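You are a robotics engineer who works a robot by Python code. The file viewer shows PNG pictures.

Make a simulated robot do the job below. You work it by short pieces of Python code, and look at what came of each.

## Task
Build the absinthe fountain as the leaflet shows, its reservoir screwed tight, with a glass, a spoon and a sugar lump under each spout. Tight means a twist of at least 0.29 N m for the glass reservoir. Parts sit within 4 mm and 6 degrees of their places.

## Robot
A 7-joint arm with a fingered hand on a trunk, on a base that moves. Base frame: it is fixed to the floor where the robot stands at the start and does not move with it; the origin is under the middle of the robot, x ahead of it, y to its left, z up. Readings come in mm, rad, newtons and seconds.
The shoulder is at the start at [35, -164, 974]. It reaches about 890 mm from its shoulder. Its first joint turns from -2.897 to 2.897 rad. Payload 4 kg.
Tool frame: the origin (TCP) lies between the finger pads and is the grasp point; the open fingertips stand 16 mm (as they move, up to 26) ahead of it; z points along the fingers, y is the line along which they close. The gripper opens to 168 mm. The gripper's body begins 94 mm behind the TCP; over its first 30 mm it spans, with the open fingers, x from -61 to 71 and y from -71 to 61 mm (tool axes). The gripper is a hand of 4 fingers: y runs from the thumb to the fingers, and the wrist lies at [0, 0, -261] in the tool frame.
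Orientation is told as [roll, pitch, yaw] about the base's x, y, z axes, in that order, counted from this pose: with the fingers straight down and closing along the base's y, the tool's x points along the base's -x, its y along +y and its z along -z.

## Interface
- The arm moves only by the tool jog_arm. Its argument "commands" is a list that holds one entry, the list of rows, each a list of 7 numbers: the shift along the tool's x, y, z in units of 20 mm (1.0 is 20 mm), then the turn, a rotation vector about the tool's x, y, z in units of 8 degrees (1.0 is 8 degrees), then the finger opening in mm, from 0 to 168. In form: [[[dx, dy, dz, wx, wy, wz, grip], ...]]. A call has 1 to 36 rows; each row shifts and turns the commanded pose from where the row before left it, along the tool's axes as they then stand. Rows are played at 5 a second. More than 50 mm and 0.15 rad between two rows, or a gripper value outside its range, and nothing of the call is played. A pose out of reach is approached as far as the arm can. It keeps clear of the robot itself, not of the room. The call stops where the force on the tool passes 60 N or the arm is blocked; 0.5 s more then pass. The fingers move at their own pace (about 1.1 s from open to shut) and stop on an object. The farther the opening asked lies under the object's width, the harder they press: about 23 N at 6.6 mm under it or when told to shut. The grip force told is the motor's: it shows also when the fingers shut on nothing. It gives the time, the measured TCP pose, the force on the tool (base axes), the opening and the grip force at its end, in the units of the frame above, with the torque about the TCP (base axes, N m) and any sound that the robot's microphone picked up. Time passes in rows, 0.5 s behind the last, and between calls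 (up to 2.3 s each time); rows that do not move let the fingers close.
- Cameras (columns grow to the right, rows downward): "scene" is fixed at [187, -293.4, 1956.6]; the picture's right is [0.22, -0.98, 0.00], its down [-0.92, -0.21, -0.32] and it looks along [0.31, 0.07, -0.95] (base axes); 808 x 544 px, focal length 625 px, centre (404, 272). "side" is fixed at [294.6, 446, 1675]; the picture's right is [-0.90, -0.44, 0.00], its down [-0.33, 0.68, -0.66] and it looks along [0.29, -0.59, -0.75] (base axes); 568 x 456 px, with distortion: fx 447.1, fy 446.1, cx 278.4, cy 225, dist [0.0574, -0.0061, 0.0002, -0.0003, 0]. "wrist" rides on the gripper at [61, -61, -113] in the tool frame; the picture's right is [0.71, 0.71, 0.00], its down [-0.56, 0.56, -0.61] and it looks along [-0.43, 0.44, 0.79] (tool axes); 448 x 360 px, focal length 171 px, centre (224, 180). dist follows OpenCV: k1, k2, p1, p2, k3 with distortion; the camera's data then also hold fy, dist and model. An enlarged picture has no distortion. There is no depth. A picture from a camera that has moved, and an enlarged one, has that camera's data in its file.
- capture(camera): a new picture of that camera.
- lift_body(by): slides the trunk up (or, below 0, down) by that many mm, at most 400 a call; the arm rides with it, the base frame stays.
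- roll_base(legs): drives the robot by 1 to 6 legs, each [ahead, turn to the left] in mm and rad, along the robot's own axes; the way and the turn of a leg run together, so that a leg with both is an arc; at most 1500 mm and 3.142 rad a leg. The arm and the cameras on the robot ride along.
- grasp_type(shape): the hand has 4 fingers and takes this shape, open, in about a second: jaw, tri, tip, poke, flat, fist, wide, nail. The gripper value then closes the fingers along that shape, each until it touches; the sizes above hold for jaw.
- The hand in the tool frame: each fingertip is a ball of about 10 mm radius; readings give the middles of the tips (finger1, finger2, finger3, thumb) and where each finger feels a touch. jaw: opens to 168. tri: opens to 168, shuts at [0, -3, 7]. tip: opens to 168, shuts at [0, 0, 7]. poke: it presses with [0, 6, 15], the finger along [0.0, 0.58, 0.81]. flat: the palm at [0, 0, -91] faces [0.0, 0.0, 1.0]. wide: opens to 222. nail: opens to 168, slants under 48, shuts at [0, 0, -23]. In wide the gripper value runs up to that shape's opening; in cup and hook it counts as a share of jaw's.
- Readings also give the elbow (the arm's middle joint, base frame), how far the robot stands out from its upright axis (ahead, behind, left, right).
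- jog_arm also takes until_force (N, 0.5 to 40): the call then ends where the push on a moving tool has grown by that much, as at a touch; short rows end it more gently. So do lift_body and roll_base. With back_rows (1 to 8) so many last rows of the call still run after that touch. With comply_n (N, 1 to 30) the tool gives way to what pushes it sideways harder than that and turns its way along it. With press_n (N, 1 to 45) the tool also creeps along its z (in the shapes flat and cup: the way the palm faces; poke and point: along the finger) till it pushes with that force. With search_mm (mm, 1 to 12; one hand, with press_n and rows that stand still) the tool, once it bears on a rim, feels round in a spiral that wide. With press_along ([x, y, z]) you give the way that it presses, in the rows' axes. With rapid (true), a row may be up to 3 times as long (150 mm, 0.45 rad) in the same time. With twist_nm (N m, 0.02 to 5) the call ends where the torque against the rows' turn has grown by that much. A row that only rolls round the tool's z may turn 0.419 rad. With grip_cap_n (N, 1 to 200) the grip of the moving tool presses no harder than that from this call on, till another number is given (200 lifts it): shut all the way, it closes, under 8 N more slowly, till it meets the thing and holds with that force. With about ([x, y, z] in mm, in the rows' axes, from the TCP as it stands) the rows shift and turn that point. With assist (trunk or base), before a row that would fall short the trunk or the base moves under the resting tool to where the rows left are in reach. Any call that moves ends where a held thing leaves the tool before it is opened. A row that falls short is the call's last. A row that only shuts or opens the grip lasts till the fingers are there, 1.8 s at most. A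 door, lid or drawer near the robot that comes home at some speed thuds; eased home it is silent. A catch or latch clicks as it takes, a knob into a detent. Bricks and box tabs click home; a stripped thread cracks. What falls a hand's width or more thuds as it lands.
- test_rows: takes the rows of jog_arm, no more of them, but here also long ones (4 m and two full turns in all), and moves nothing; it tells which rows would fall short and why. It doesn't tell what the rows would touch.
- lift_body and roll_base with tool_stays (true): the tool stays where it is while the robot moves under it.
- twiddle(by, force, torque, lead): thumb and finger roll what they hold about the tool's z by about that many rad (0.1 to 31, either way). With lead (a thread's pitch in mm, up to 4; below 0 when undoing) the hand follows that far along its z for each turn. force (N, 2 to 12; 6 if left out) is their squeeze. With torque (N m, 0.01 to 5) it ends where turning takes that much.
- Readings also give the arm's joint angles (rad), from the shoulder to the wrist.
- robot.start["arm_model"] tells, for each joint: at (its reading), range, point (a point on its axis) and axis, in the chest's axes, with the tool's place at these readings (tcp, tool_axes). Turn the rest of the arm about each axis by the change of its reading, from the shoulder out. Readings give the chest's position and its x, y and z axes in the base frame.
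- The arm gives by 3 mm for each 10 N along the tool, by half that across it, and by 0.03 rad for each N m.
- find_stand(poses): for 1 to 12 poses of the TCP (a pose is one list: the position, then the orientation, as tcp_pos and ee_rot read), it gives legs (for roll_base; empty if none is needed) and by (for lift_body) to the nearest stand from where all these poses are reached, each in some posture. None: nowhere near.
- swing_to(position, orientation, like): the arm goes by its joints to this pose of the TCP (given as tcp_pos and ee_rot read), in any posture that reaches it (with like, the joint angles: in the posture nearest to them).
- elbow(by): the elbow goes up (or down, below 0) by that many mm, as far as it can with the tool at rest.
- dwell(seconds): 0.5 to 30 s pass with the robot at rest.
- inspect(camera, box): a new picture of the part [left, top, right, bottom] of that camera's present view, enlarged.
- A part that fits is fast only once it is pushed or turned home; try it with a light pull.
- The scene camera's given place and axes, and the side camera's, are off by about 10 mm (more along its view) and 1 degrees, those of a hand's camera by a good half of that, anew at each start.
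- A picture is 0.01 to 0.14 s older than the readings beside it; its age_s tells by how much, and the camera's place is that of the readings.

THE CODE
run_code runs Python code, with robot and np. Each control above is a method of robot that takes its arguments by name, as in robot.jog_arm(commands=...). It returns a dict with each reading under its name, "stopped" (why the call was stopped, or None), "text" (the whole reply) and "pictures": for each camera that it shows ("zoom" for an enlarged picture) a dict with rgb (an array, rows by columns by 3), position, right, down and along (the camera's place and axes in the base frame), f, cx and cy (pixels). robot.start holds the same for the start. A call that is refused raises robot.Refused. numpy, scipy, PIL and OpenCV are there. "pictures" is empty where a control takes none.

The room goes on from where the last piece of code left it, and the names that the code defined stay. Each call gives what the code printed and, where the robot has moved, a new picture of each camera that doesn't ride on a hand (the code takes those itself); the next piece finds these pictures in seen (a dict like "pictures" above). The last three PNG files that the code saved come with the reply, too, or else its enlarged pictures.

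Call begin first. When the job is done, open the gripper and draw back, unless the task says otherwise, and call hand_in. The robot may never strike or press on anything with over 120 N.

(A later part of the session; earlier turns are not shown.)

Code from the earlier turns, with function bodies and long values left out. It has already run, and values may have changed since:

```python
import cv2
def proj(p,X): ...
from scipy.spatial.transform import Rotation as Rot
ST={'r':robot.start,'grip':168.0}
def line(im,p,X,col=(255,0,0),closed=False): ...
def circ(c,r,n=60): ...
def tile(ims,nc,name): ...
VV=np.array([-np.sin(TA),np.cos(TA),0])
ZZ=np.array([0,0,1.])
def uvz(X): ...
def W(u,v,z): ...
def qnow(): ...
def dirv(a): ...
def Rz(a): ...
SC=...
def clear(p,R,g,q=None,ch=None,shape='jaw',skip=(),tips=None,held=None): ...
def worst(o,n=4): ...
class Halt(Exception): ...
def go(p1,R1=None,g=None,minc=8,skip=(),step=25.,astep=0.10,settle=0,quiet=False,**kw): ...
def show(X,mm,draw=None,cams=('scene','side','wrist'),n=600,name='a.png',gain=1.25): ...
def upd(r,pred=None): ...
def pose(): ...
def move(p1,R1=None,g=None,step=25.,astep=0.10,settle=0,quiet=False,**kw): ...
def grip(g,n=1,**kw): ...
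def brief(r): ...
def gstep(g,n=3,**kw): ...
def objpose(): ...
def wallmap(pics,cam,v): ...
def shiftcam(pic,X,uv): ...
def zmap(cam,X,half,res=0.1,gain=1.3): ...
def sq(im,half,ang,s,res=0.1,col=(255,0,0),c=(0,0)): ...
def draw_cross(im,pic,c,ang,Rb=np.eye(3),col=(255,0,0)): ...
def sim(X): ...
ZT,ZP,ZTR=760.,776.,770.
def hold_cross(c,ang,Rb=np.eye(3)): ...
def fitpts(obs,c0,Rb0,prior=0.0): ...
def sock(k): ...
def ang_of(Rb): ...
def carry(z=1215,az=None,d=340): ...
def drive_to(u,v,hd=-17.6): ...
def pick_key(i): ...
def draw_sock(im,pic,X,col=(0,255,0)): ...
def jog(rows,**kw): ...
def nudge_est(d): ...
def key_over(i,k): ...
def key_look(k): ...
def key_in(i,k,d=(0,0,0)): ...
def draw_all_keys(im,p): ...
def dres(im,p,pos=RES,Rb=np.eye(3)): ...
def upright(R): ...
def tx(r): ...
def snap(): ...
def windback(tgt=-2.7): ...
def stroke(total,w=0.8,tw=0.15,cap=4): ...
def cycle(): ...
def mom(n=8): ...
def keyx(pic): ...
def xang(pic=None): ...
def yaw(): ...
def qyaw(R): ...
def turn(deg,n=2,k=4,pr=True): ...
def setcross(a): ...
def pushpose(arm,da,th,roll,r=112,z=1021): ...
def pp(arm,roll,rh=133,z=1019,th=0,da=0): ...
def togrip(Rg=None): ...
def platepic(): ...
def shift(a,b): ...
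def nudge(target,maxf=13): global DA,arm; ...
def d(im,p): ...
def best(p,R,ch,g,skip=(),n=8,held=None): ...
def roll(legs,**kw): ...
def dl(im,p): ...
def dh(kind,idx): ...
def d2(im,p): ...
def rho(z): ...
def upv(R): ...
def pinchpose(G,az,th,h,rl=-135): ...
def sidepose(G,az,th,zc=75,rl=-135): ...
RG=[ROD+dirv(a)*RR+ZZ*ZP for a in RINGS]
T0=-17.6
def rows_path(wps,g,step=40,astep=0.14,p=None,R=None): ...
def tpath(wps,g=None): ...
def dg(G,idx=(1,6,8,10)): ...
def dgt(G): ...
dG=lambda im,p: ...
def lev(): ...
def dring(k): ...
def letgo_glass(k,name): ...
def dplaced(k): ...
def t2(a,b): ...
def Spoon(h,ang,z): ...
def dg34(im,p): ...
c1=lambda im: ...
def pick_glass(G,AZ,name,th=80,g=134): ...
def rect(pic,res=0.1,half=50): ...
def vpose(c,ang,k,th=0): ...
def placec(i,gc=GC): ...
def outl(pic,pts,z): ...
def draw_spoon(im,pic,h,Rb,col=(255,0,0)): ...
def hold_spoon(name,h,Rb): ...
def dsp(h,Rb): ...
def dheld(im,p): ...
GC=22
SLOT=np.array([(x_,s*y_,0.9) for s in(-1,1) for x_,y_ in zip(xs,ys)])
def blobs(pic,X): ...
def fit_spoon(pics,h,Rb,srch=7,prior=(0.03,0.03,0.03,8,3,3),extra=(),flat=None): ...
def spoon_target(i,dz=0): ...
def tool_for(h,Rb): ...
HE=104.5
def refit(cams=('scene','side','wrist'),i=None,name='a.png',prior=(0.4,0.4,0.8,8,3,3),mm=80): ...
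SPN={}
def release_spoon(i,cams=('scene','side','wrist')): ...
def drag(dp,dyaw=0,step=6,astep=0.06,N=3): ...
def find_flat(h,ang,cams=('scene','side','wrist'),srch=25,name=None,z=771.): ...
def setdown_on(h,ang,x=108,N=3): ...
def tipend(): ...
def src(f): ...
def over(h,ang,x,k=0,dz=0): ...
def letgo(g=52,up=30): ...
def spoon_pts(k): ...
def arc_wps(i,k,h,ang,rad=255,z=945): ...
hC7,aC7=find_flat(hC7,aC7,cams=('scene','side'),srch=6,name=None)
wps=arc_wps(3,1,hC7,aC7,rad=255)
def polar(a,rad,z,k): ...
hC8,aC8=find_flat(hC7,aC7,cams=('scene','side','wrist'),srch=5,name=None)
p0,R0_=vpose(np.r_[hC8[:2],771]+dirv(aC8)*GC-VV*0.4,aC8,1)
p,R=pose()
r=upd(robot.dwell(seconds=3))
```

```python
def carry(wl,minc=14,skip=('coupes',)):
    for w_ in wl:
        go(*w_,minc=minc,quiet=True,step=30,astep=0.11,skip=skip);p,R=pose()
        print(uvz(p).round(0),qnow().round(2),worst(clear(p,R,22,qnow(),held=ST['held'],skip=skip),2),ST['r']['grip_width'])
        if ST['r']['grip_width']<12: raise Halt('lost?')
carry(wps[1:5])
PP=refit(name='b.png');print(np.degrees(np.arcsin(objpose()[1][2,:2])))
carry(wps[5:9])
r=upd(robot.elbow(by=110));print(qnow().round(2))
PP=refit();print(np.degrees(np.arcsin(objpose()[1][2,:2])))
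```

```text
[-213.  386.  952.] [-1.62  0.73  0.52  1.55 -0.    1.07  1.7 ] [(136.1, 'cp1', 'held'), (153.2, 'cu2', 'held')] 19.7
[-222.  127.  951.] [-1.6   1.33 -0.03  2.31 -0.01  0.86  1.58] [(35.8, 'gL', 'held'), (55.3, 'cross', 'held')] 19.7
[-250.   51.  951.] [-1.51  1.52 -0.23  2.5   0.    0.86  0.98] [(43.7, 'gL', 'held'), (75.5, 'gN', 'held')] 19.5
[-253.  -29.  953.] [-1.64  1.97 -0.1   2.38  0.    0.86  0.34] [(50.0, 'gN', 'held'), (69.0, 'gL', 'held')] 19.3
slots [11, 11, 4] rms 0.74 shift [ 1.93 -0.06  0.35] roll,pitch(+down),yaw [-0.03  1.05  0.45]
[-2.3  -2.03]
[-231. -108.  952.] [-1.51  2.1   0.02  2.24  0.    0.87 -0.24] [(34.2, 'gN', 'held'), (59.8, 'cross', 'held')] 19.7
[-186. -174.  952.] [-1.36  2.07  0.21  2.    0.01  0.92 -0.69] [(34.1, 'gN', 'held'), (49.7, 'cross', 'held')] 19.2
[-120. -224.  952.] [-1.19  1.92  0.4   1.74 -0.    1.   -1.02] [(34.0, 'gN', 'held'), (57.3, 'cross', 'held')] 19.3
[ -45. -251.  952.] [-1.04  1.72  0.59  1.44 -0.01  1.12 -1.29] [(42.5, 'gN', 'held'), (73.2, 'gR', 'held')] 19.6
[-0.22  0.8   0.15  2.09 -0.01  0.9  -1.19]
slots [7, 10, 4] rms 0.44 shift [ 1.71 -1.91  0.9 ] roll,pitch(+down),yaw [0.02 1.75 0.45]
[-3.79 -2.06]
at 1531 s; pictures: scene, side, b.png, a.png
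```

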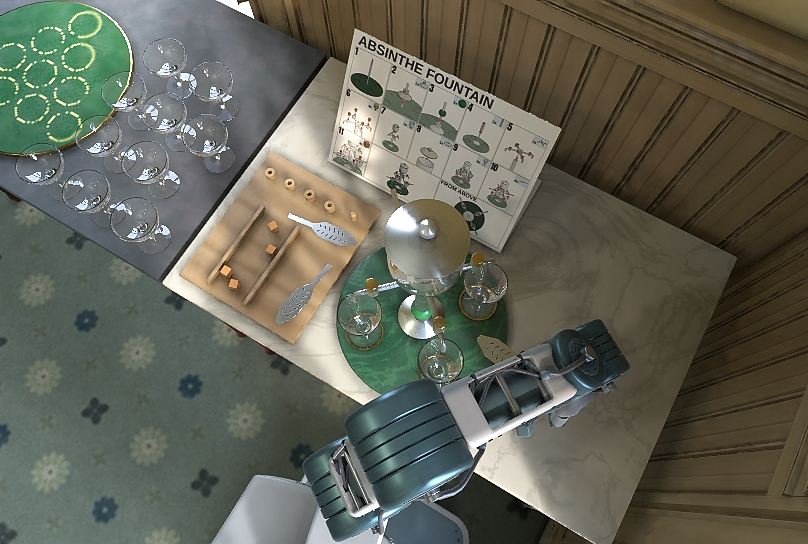

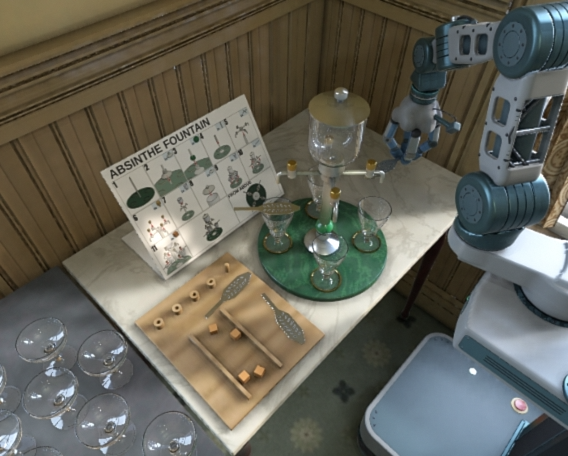

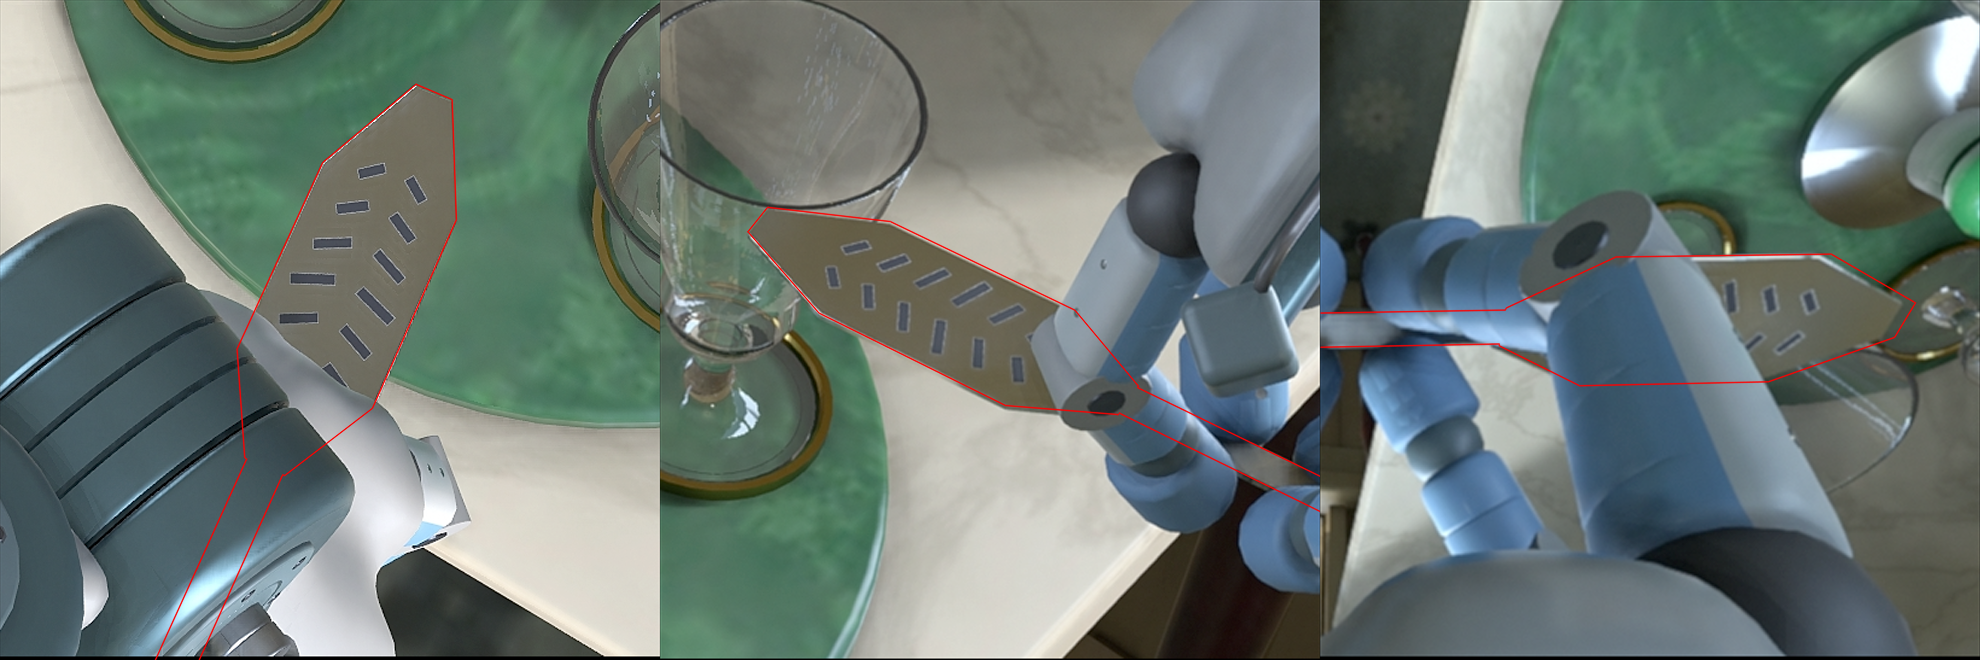

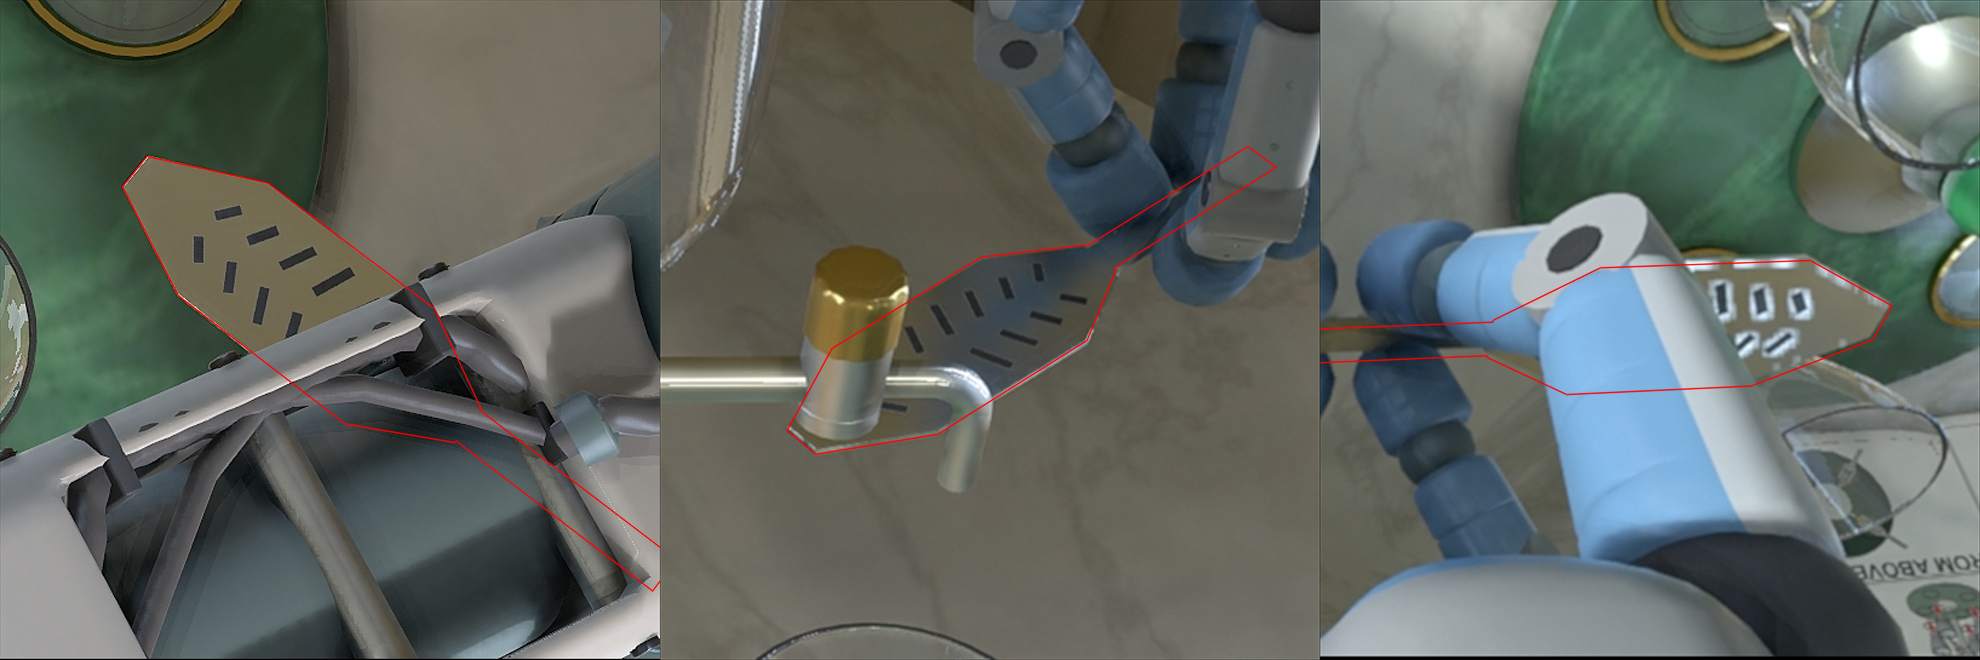

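```python
def pol_obj(a,rad,z):
    return tool_for(W((rad+GC)*np.cos(np.radians(a)),(rad+GC)*np.sin(np.radians(a)),z),Rz(a+180+T0))
carry([pol_obj(280,245,945),pol_obj(298,230,940),pol_obj(315,212,935)],minc=14)
go(*tool_for(*spoon_target(3,18)),minc=10,step=12)
PP=refit(i=3);print(np.degrees(np.arcsin(objpose()[1][2,:2])),ST['r']['grip_width'],ST['r'].get('touch'))
```

```text
[  41. -243.  950.] [-0.13  0.57  0.43  1.7  -0.07  1.09 -1.33] [(44.4, 'gR', 'held'), (71.0, 'gN', 'held')] 20.1
[ 107. -204.  944.] [-0.11  0.39  0.61  1.43 -0.07  1.17 -1.48] [(32.8, 'gR', 'held'), (54.0, 'cross', 'held')] 20.0
[ 149. -152.  939.] [-0.1   0.24  0.75  1.21 -0.04  1.26 -1.66] [(27.5, 'gR', 'held'), (50.4, 'lid', 'fore')] 20.1
t 1535.8 pos [ 597.   -428.23  929.45] rot [0.024, 0.071, -0.316] F [ 0.5  0.8 -0.6] M [0.0, -0.02, 0.01] w 19.8 gf 6.6 stop 
    q [-0.13, 0.25, 0.72, 1.3, -0.04, 1.2, -1.65] clear [(17.9, 'gR', 'held'), (42.2, 'cross', 'palm'), (44.9, 'lid', 'fore')]
slots [0, 0, 5] rms 0.47 shift [-0.08 -0.13 -0.06] roll,pitch(+down),yaw [-0.04  1.11  0.41]
blade centre off (along,left,up) [-0.44  0.65 16.46] angles [-0.07  1.16  0.38]
[-1.16 -0.07] 19.8 [[11.3, 5.0, 6.6], [4.6, 11.8, 5.9], [-12.1, -4.8, 6.6], [-4.6, -11.8, 5.4]]
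at 1536 s; pictures: scene, side, a.png
```

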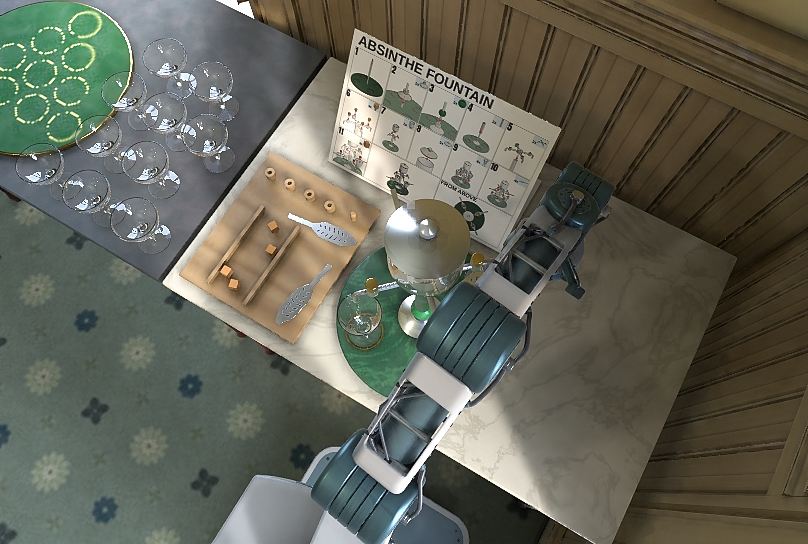

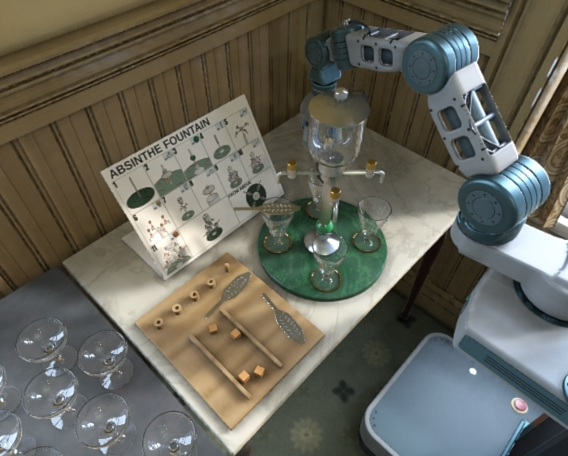

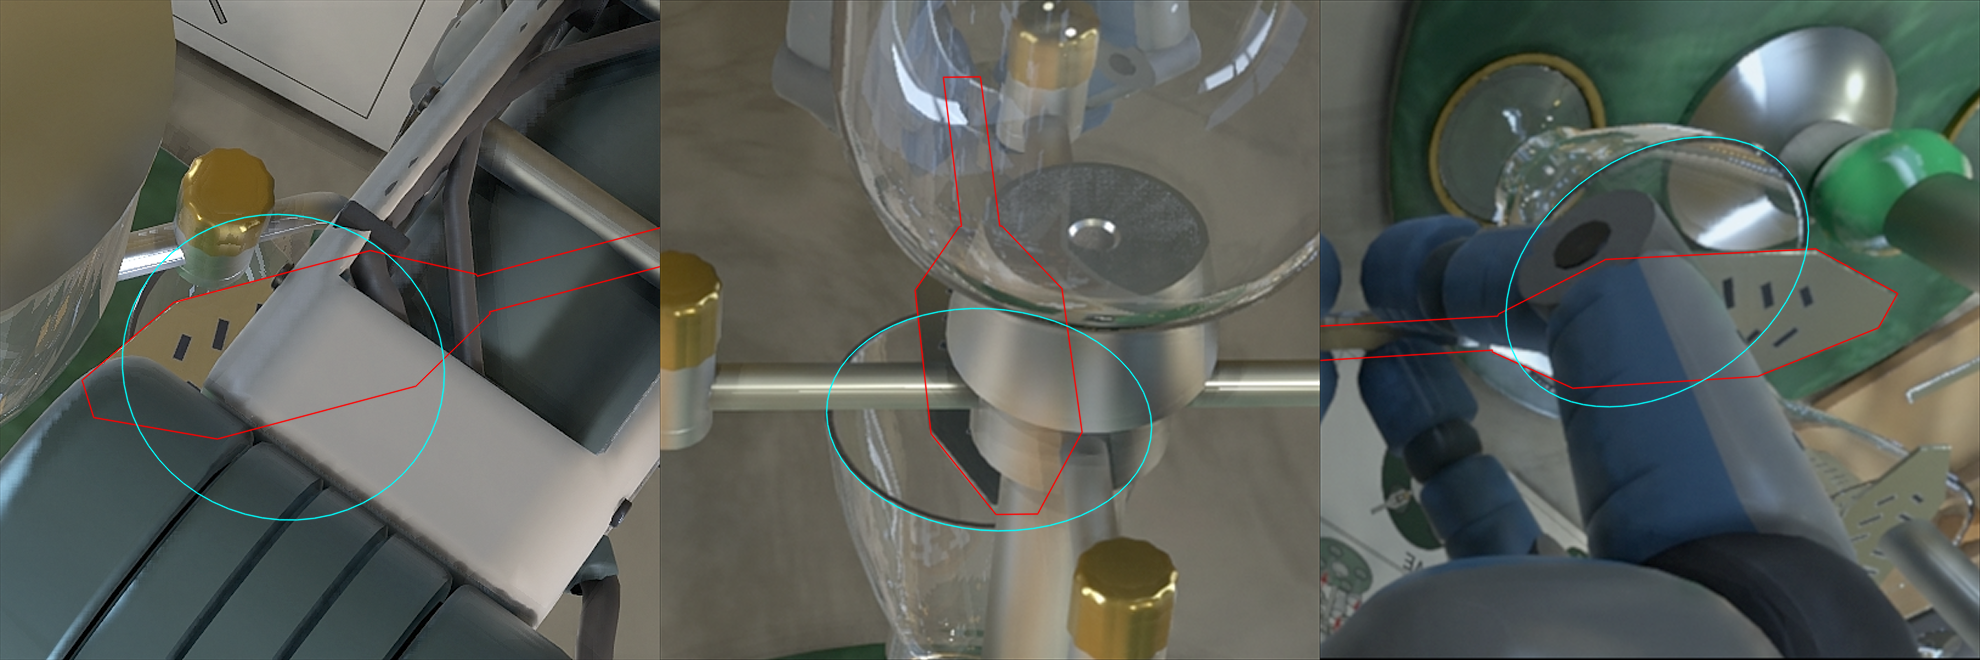

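```python
go(*tool_for(*spoon_target(3,4.5)),minc=2,step=5,quiet=True)
PP=refit(i=3,name='b.png')
r=move(*tool_for(*spoon_target(3,0.6)),step=1.5,settle=1);print(r.get('touch'))
PP=refit(i=3)
```

```text
slots [0, 4, 4] rms 0.98 shift [-2.62  0.77 -0.48] roll,pitch(+down),yaw [15.43  0.97 -1.27]
blade centre off (along,left,up) [1.92 0.3  2.52] angles [15.44  0.98 -1.31]
t 1538.3 pos [ 598.7  -429.16  912.52] rot [0.243, -0.091, -0.3] F [ 0.6 -0.6  0.2] M [-0.01, 0.03, 0.0] w 20.2 gf 6.9 stop 
[[12.6, 5.2, 6.4], [5.0, 13.1, 5.1], [-12.1, -5.4, 7.2], [-5.1, -12.1, 5.5]]
slots [14, 0, 0] rms 0.13 shift [ 1.77 -1.44  0.11] roll,pitch(+down),yaw [-8.17 -4.4   1.1 ]
blade centre off (along,left,up) [-2.32  0.84  7.22] angles [-8.21 -4.42  1.08]
at 1538 s; pictures: scene, side, b.png, a.png
```

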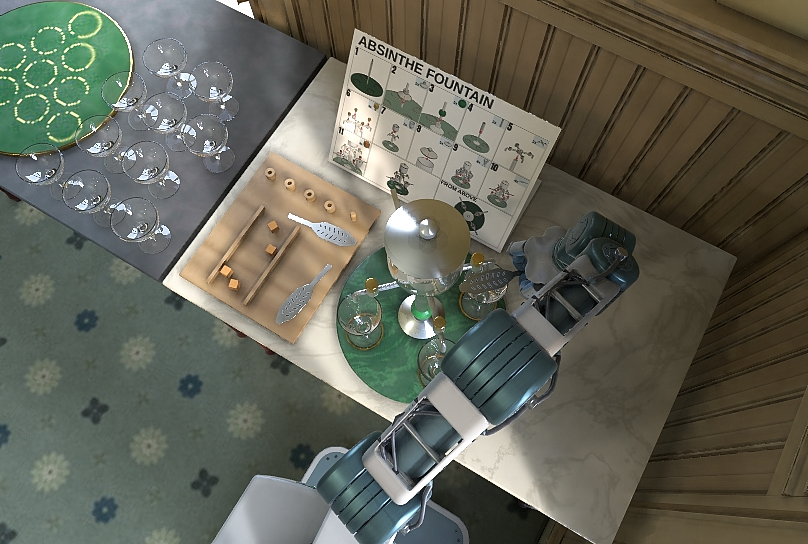

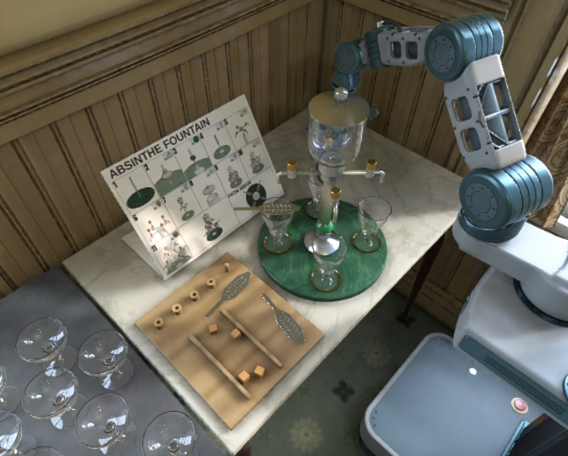

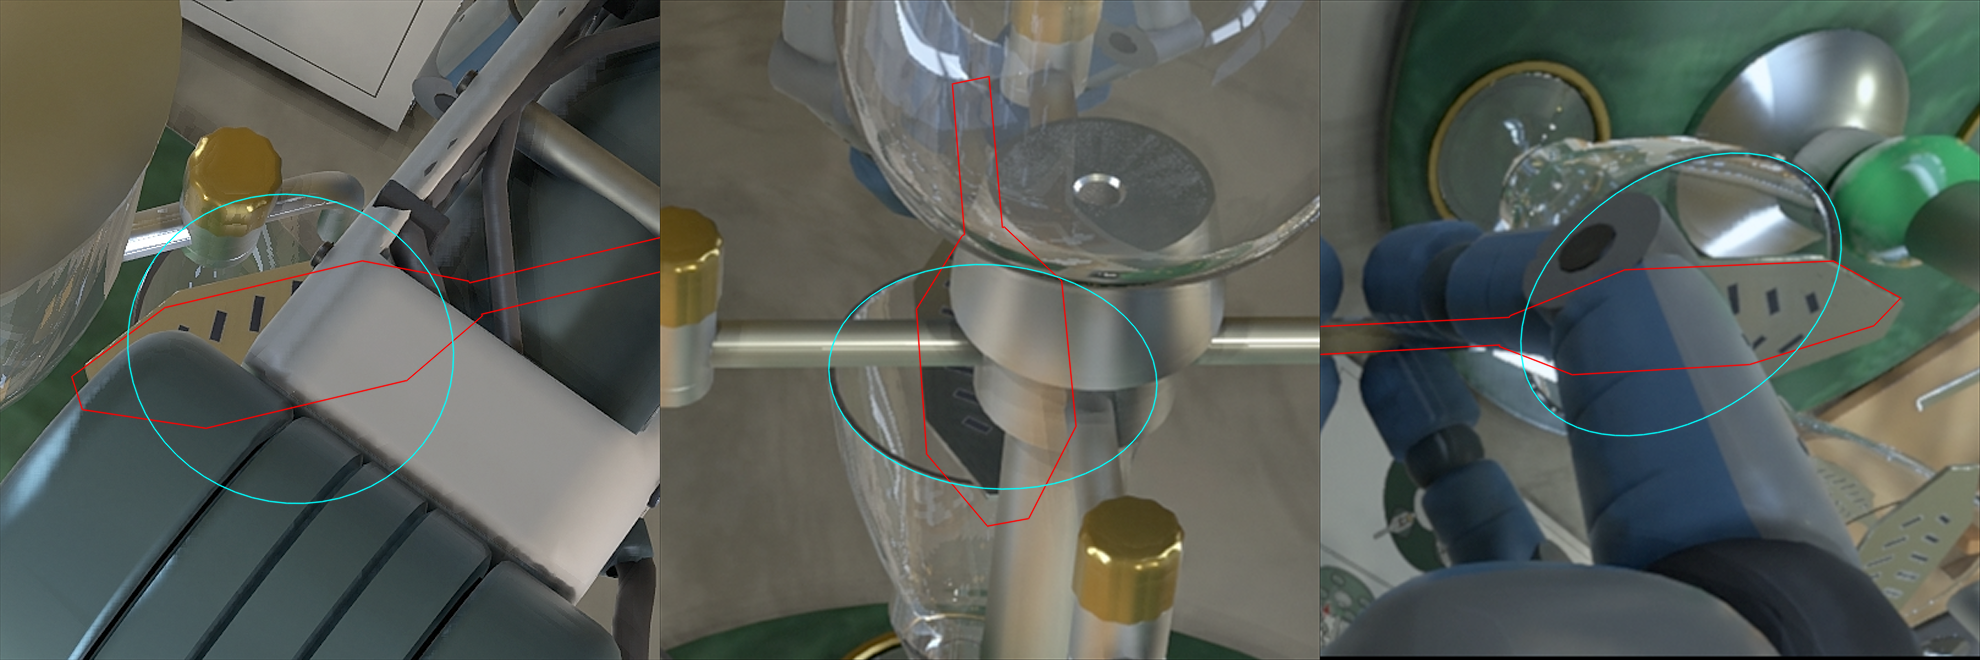

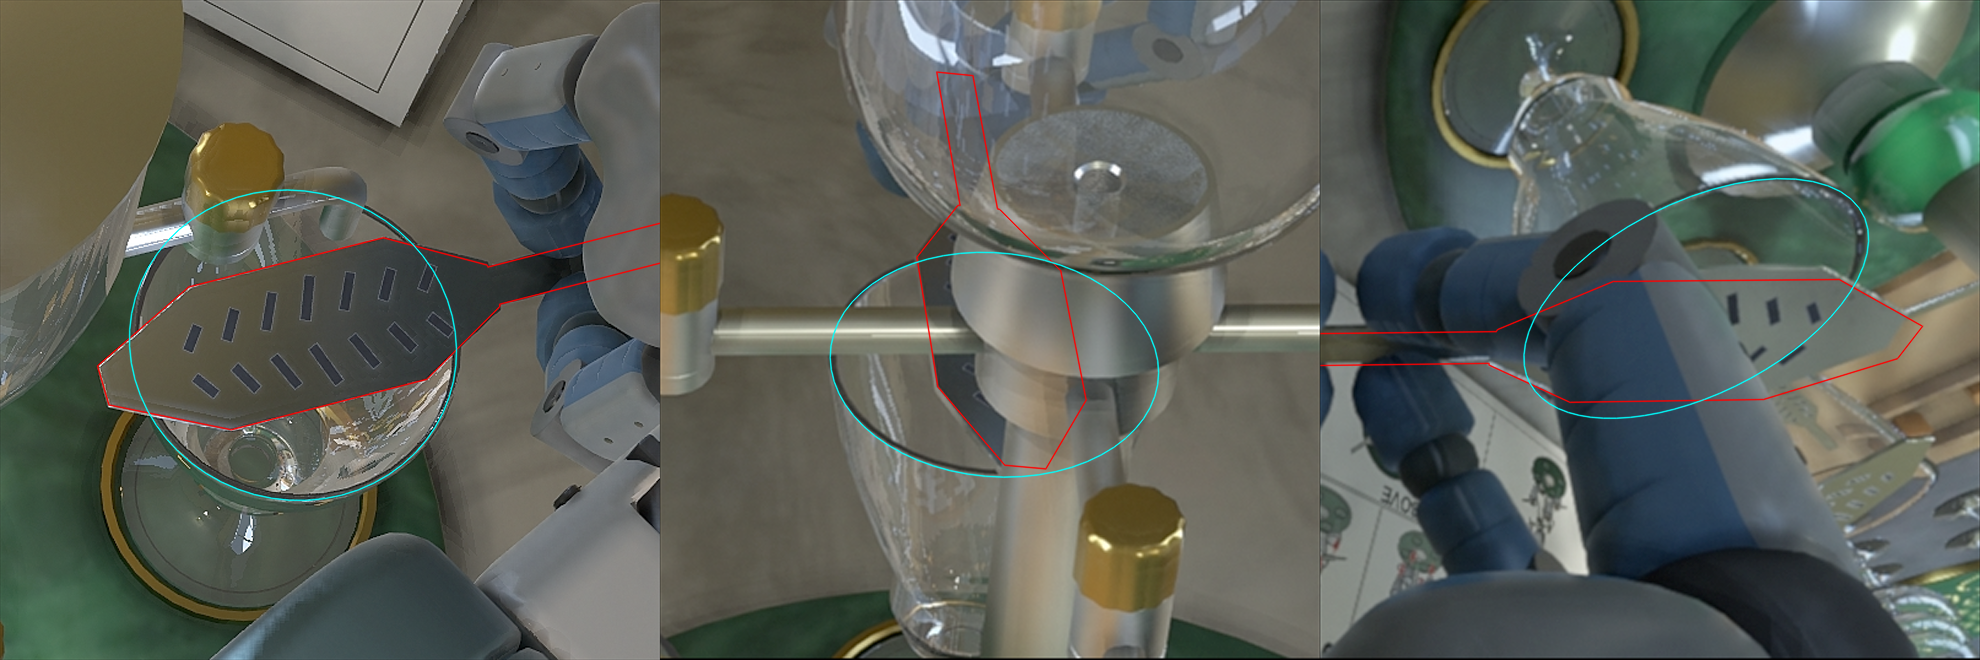

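```python
p,R=pose();move(p+ZZ*8,R,0,step=4,quiet=True)
o,Ro=objpose()
PP=show(o+Ro[:,0]*95,80,None,n=660,name=None)
h2,R2=fit_spoon(PP,o,Ro,srch=9,prior=(0.3,0.3,0.6,2,2,3))
ims=[]
for p_ in PP:
    im=p_['rgb'].copy();draw_spoon(im,p_,h2,R2)
    B,s=blobs(p_,h2+R2[:,0]*104)
    for b in B: cv2.circle(im,(int(b[0]),int(b[1])),3,(0,255,0),-1)
    for b in proj(p_,h2+SLOT@R2.T): cv2.circle(im,(int(b[0]),int(b[1])),2,(255,0,0),-1)
    ims.append(im)
tile(ims,3,'a.png');hT,RT=spoon_target(3)
print(((h2+R2[:,0]*HE-hT-RT[:,0]*HE)@RT).round(2),np.degrees(Rot.from_matrix(RT.T@R2).as_rotvec()).round(2),ST['r'].get('touch'))
```

```text
slots [14, 0, 0] rms 0.09 shift [ 0.67 -0.13  0.07] roll,pitch(+down),yaw [-3.5   1.62  0.21]
[-2.52  0.42 12.97] [-11.73  -2.83   1.04] [[11.7, 5.6, 6.5], [4.9, 12.6, 5.0], [-11.9, -4.8, 6.3], [-4.7, -11.6, 5.3]]
at 1539 s; pictures: scene, side, a.png
```

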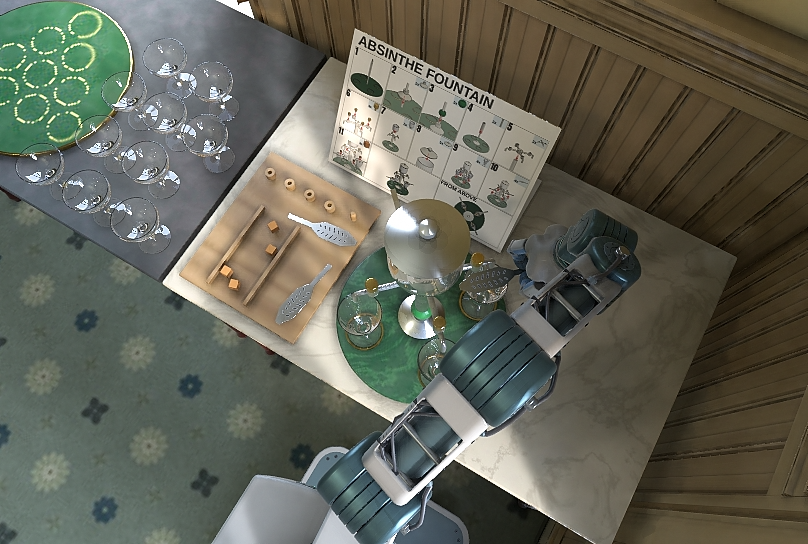

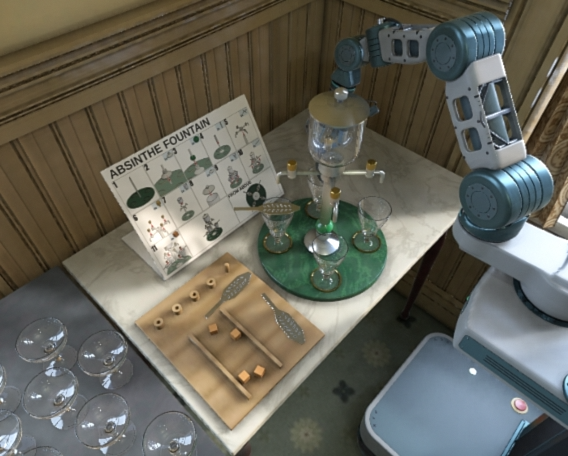

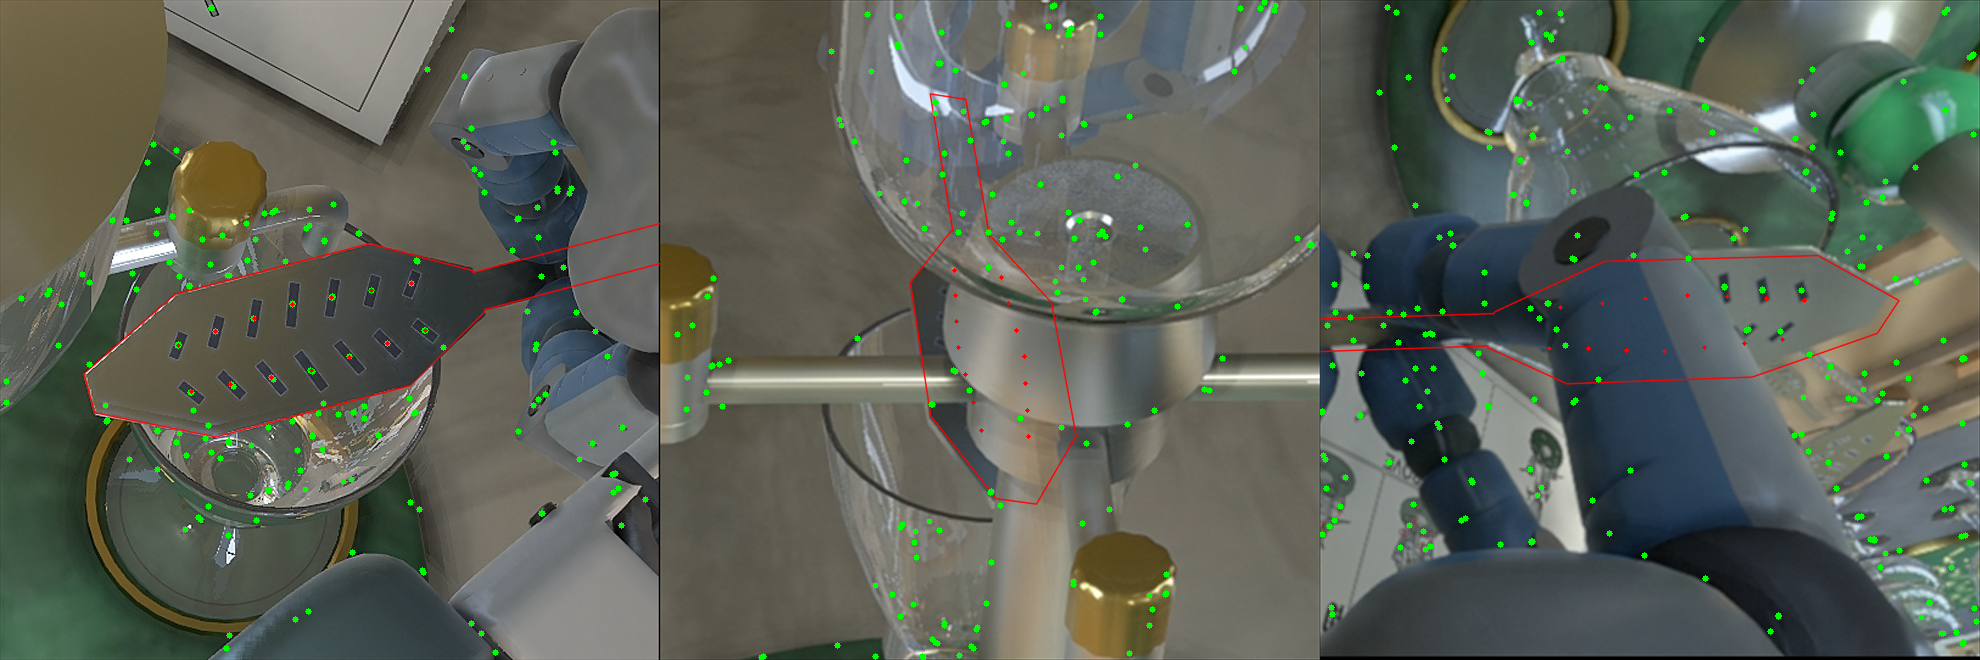

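```python
pw=PP[2];uvm=proj(pw,h2+SLOT@R2.T);ex=[]
for uv in [(404,287),(443,290),(483,291),(425,332),(461,332)]:
    j=np.linalg.norm(uvm-(np.array(uv)+[3,9]),axis=1).argmin();ex.append((pw,SLOT[j],uv));print(j,uvm[j].round(0))
h3,R3=fit_spoon(PP[:1],h2,R2,srch=3,prior=(0.3,0.3,0.6,1,1,3),extra=ex)
print(((h3+R3[:,0]*HE-hT-RT[:,0]*HE)@RT).round(2),np.degrees(Rot.from_matrix(RT.T@R3).as_rotvec()).round(2))
p,R=pose();Rv=vpose([0,0,0],0,1)[1]
print('in hand',((R.T@(h3+R3[:,0]*GC-p))).round(2),np.degrees(Rot.from_matrix(Rv@R.T@R3).as_rotvec()).round(2))
ims=[]
for p_ in PP:
    im=p_['rgb'].copy();draw_spoon(im,p_,h3,R3);ims.append(im)
tile(ims,3,'a.png')
```

```text
11 [407. 297.]
12 [447. 299.]
13 [485. 300.]
5 [424. 343.]
6 [463. 339.]
slots [14] rms 0.52 shift [0.68 0.17 0.18] roll,pitch(+down),yaw [-2.97  0.78  0.58]
[-2.65  0.29 11.87] [-14.72  -2.02   1.47]
in hand [-1.75  1.06  4.95] [-1.28  4.08  0.93]
at 1539 s; pictures: a.png
```

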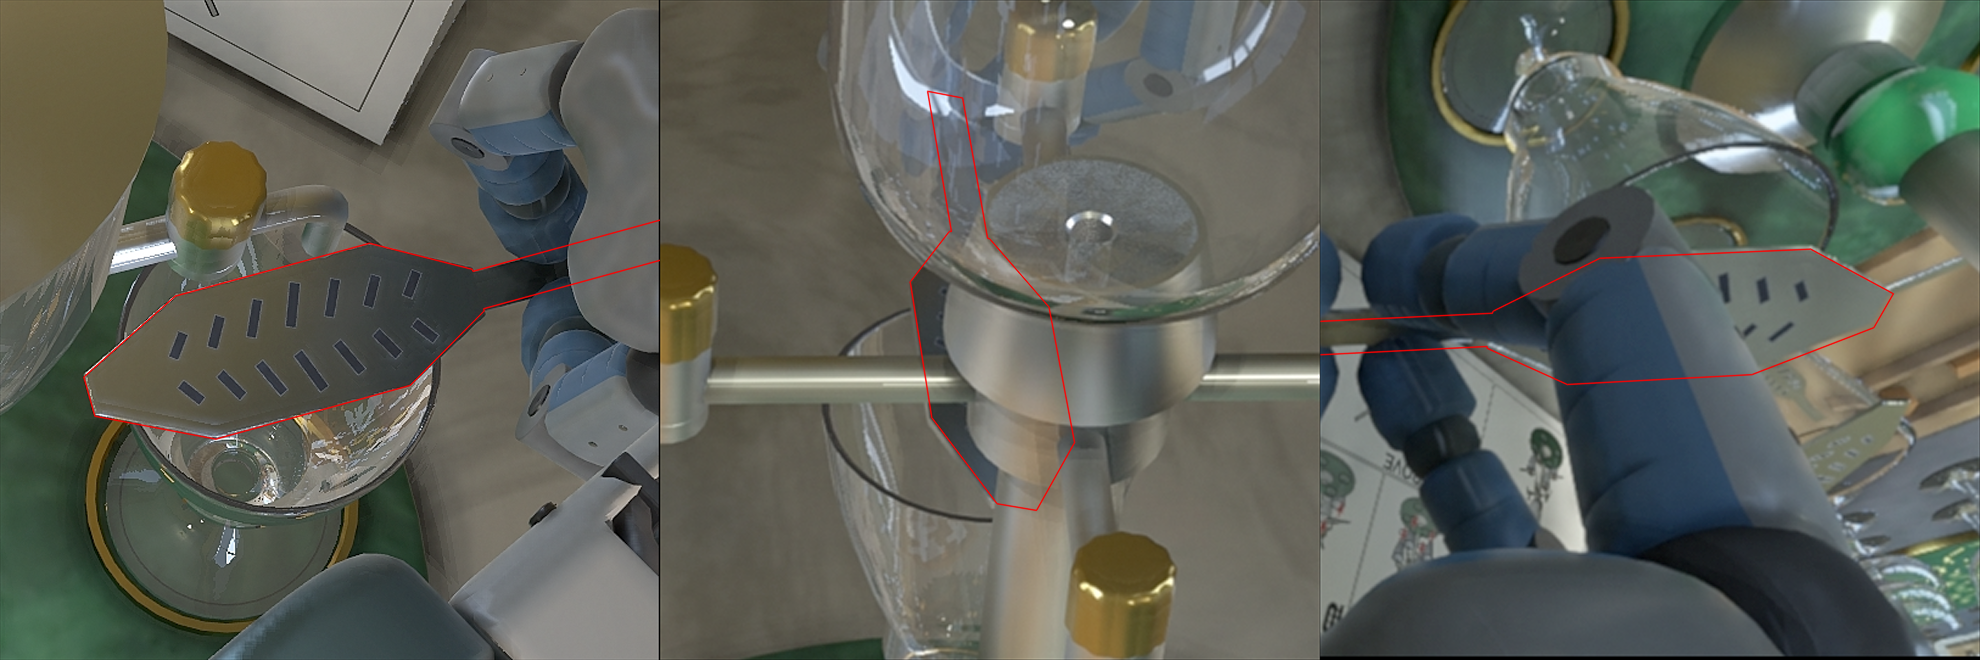

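```python
hold_spoon('_',h3,R3)
go(*tool_for(*spoon_target(3,11)),minc=2,step=5,astep=0.05,quiet=True)
go(*tool_for(*spoon_target(3,5)),minc=1,step=3)
def dglass(i): return lambda im,p_:(dheld(im,p_),line(im,p_,circ(RG[i]+ZZ*130,39.6),(0,255,255)))
o,Ro=objpose();PP=show(o+Ro[:,0]*95,80,dglass(3),n=660);print(ST['r'].get('touch'))
```

```text
t 1542.1 pos [ 596.42 -427.1   916.94] rot [0.035, 0.066, -0.319] F [-0.2 -1.   0.5] M [0.01, -0.02, 0.02] w 20.4 gf 7.9 stop 
    q [-0.12, 0.26, 0.73, 1.33, -0.06, 1.16, -1.63] clear [(4.9, 'gR', 'held'), (39.0, 'cross', 'palm'), (43.4, 'lid', 'fore')]
[[12.9, 4.5, 6.1], [4.9, 11.9, 6.1], [-11.2, -4.8, 5.8], [-4.6, -11.6, 5.6]]
at 1542 s; pictures: scene, side, a.png
```

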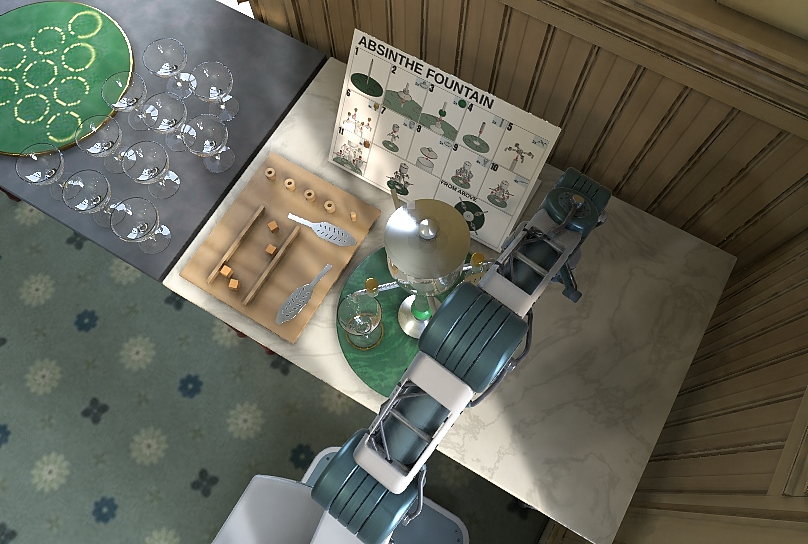

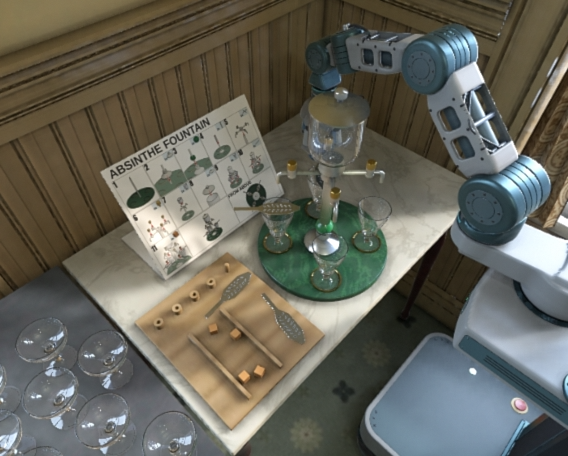

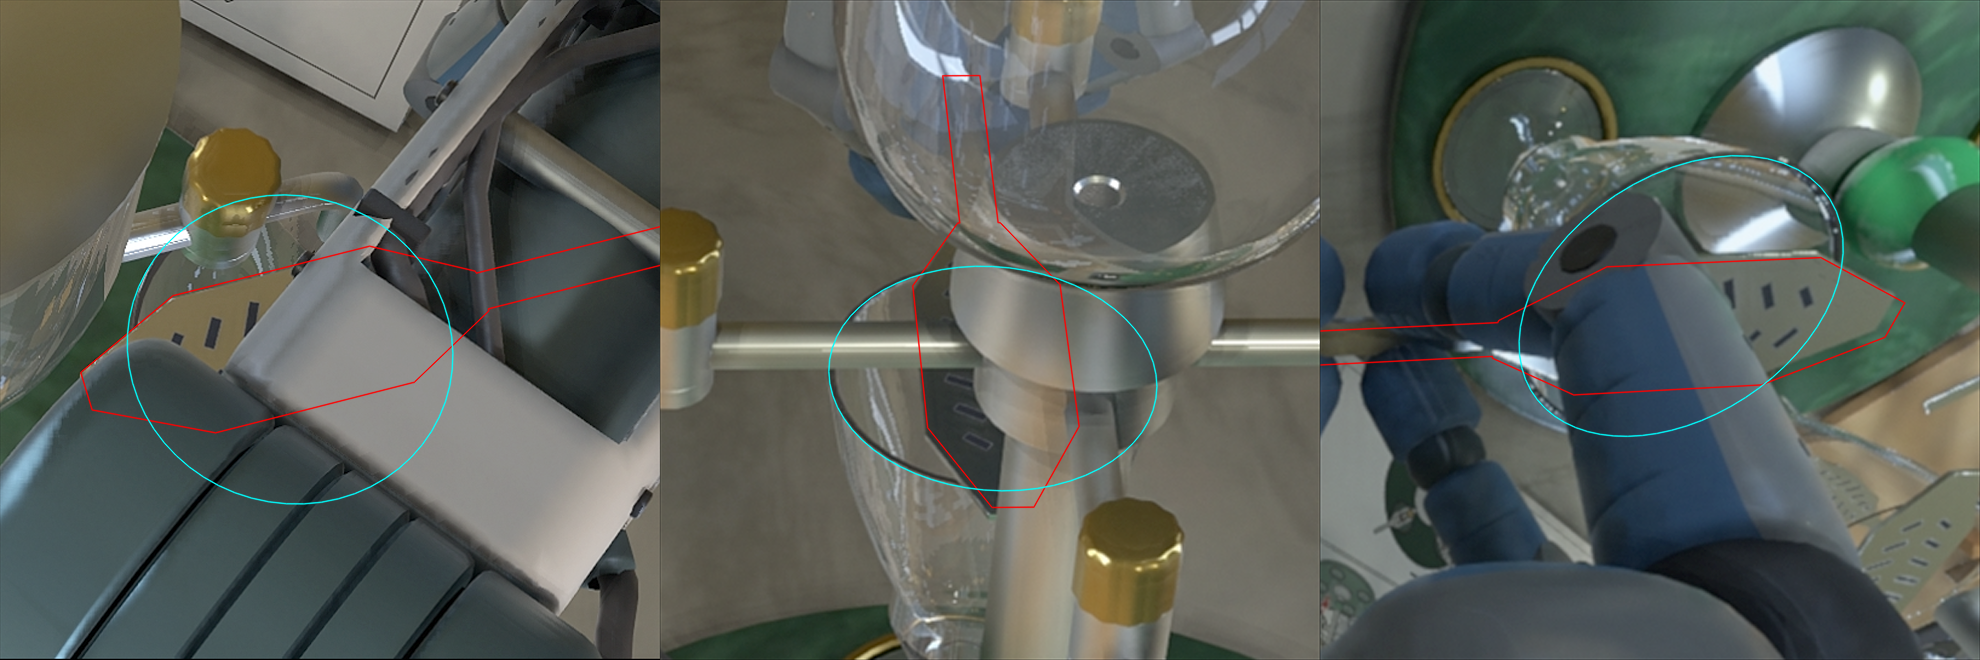

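```python
hT,RT=spoon_target(3,0.6)
r=move(*tool_for(hT-RT[:,0]*0.5,RT),step=1.5,settle=1);print(r.get('touch'))
o,Ro=objpose()
grip(32,3);ST['held']=None
p,R=pose();move(p+ZZ*26-Ro[:,0]*4,R,32,step=6,quiet=True)
SC['sp3']=Spoon(hT,ang_of(RT),ZP+130)
go(*polar(308,225,950,1),g=32,quiet=True);go(*polar(280,260,960,1),g=32,quiet=True)
def check_spoon(i,cams=('scene','side','wrist'),fitc_=('scene',),name='a.png'):
    hT,RT=spoon_target(i,1.0)
    PP=show(hT+RT[:,0]*90,90,None,cams=cams,n=660,name=None)
    h2,R2=fit_spoon([p_ for p_,c in zip(PP,cams) if c in fitc_],hT,RT,prior=(0.02,0.02,3,100,100,1));ims=[]
    for p_ in PP:
        im=p_['rgb'].copy();draw_spoon(im,p_,hT,RT,(0,255,0));line(im,p_,circ(RG[i]+ZZ*130,39.6),(0,255,255));ims.append(im)
    if name: tile(ims,len(ims),name)
    c=h2+R2[:,0]*HE
    print('blade centre off (along,left,up)',((c-hT-RT[:,0]*HE)@RT).round(2),'angles',np.degrees(Rot.from_matrix(RT.T@R2).as_rotvec()).round(2))
    SPN[i]=(h2,R2);SC['sp%d'%i]=Spoon(h2,ang_of(R2),ZP+130)
check_spoon(3)
```

```text
t 1543.5 pos [ 596.5  -427.55  912.59] rot [0.035, 0.069, -0.32] F [ 0.1 -0.4 -0.4] M [0.0, 0.01, 0.04] w 20.2 gf 6.2 stop 
[[12.3, 5.1, 5.7], [4.4, 12.0, 5.8], [-11.2, -4.8, 6.9], [-5.2, -12.2, 5.5]]
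slots [14] rms 0.09 shift [-2.16  1.06 -0.  ] roll,pitch(+down),yaw [ 0.01 -0.01 -0.71]
blade centre off (along,left,up) [1.92 0.41 0.02] angles [ 0.01 -0.01 -0.71]
at 1549 s; pictures: scene, side, a.png
```

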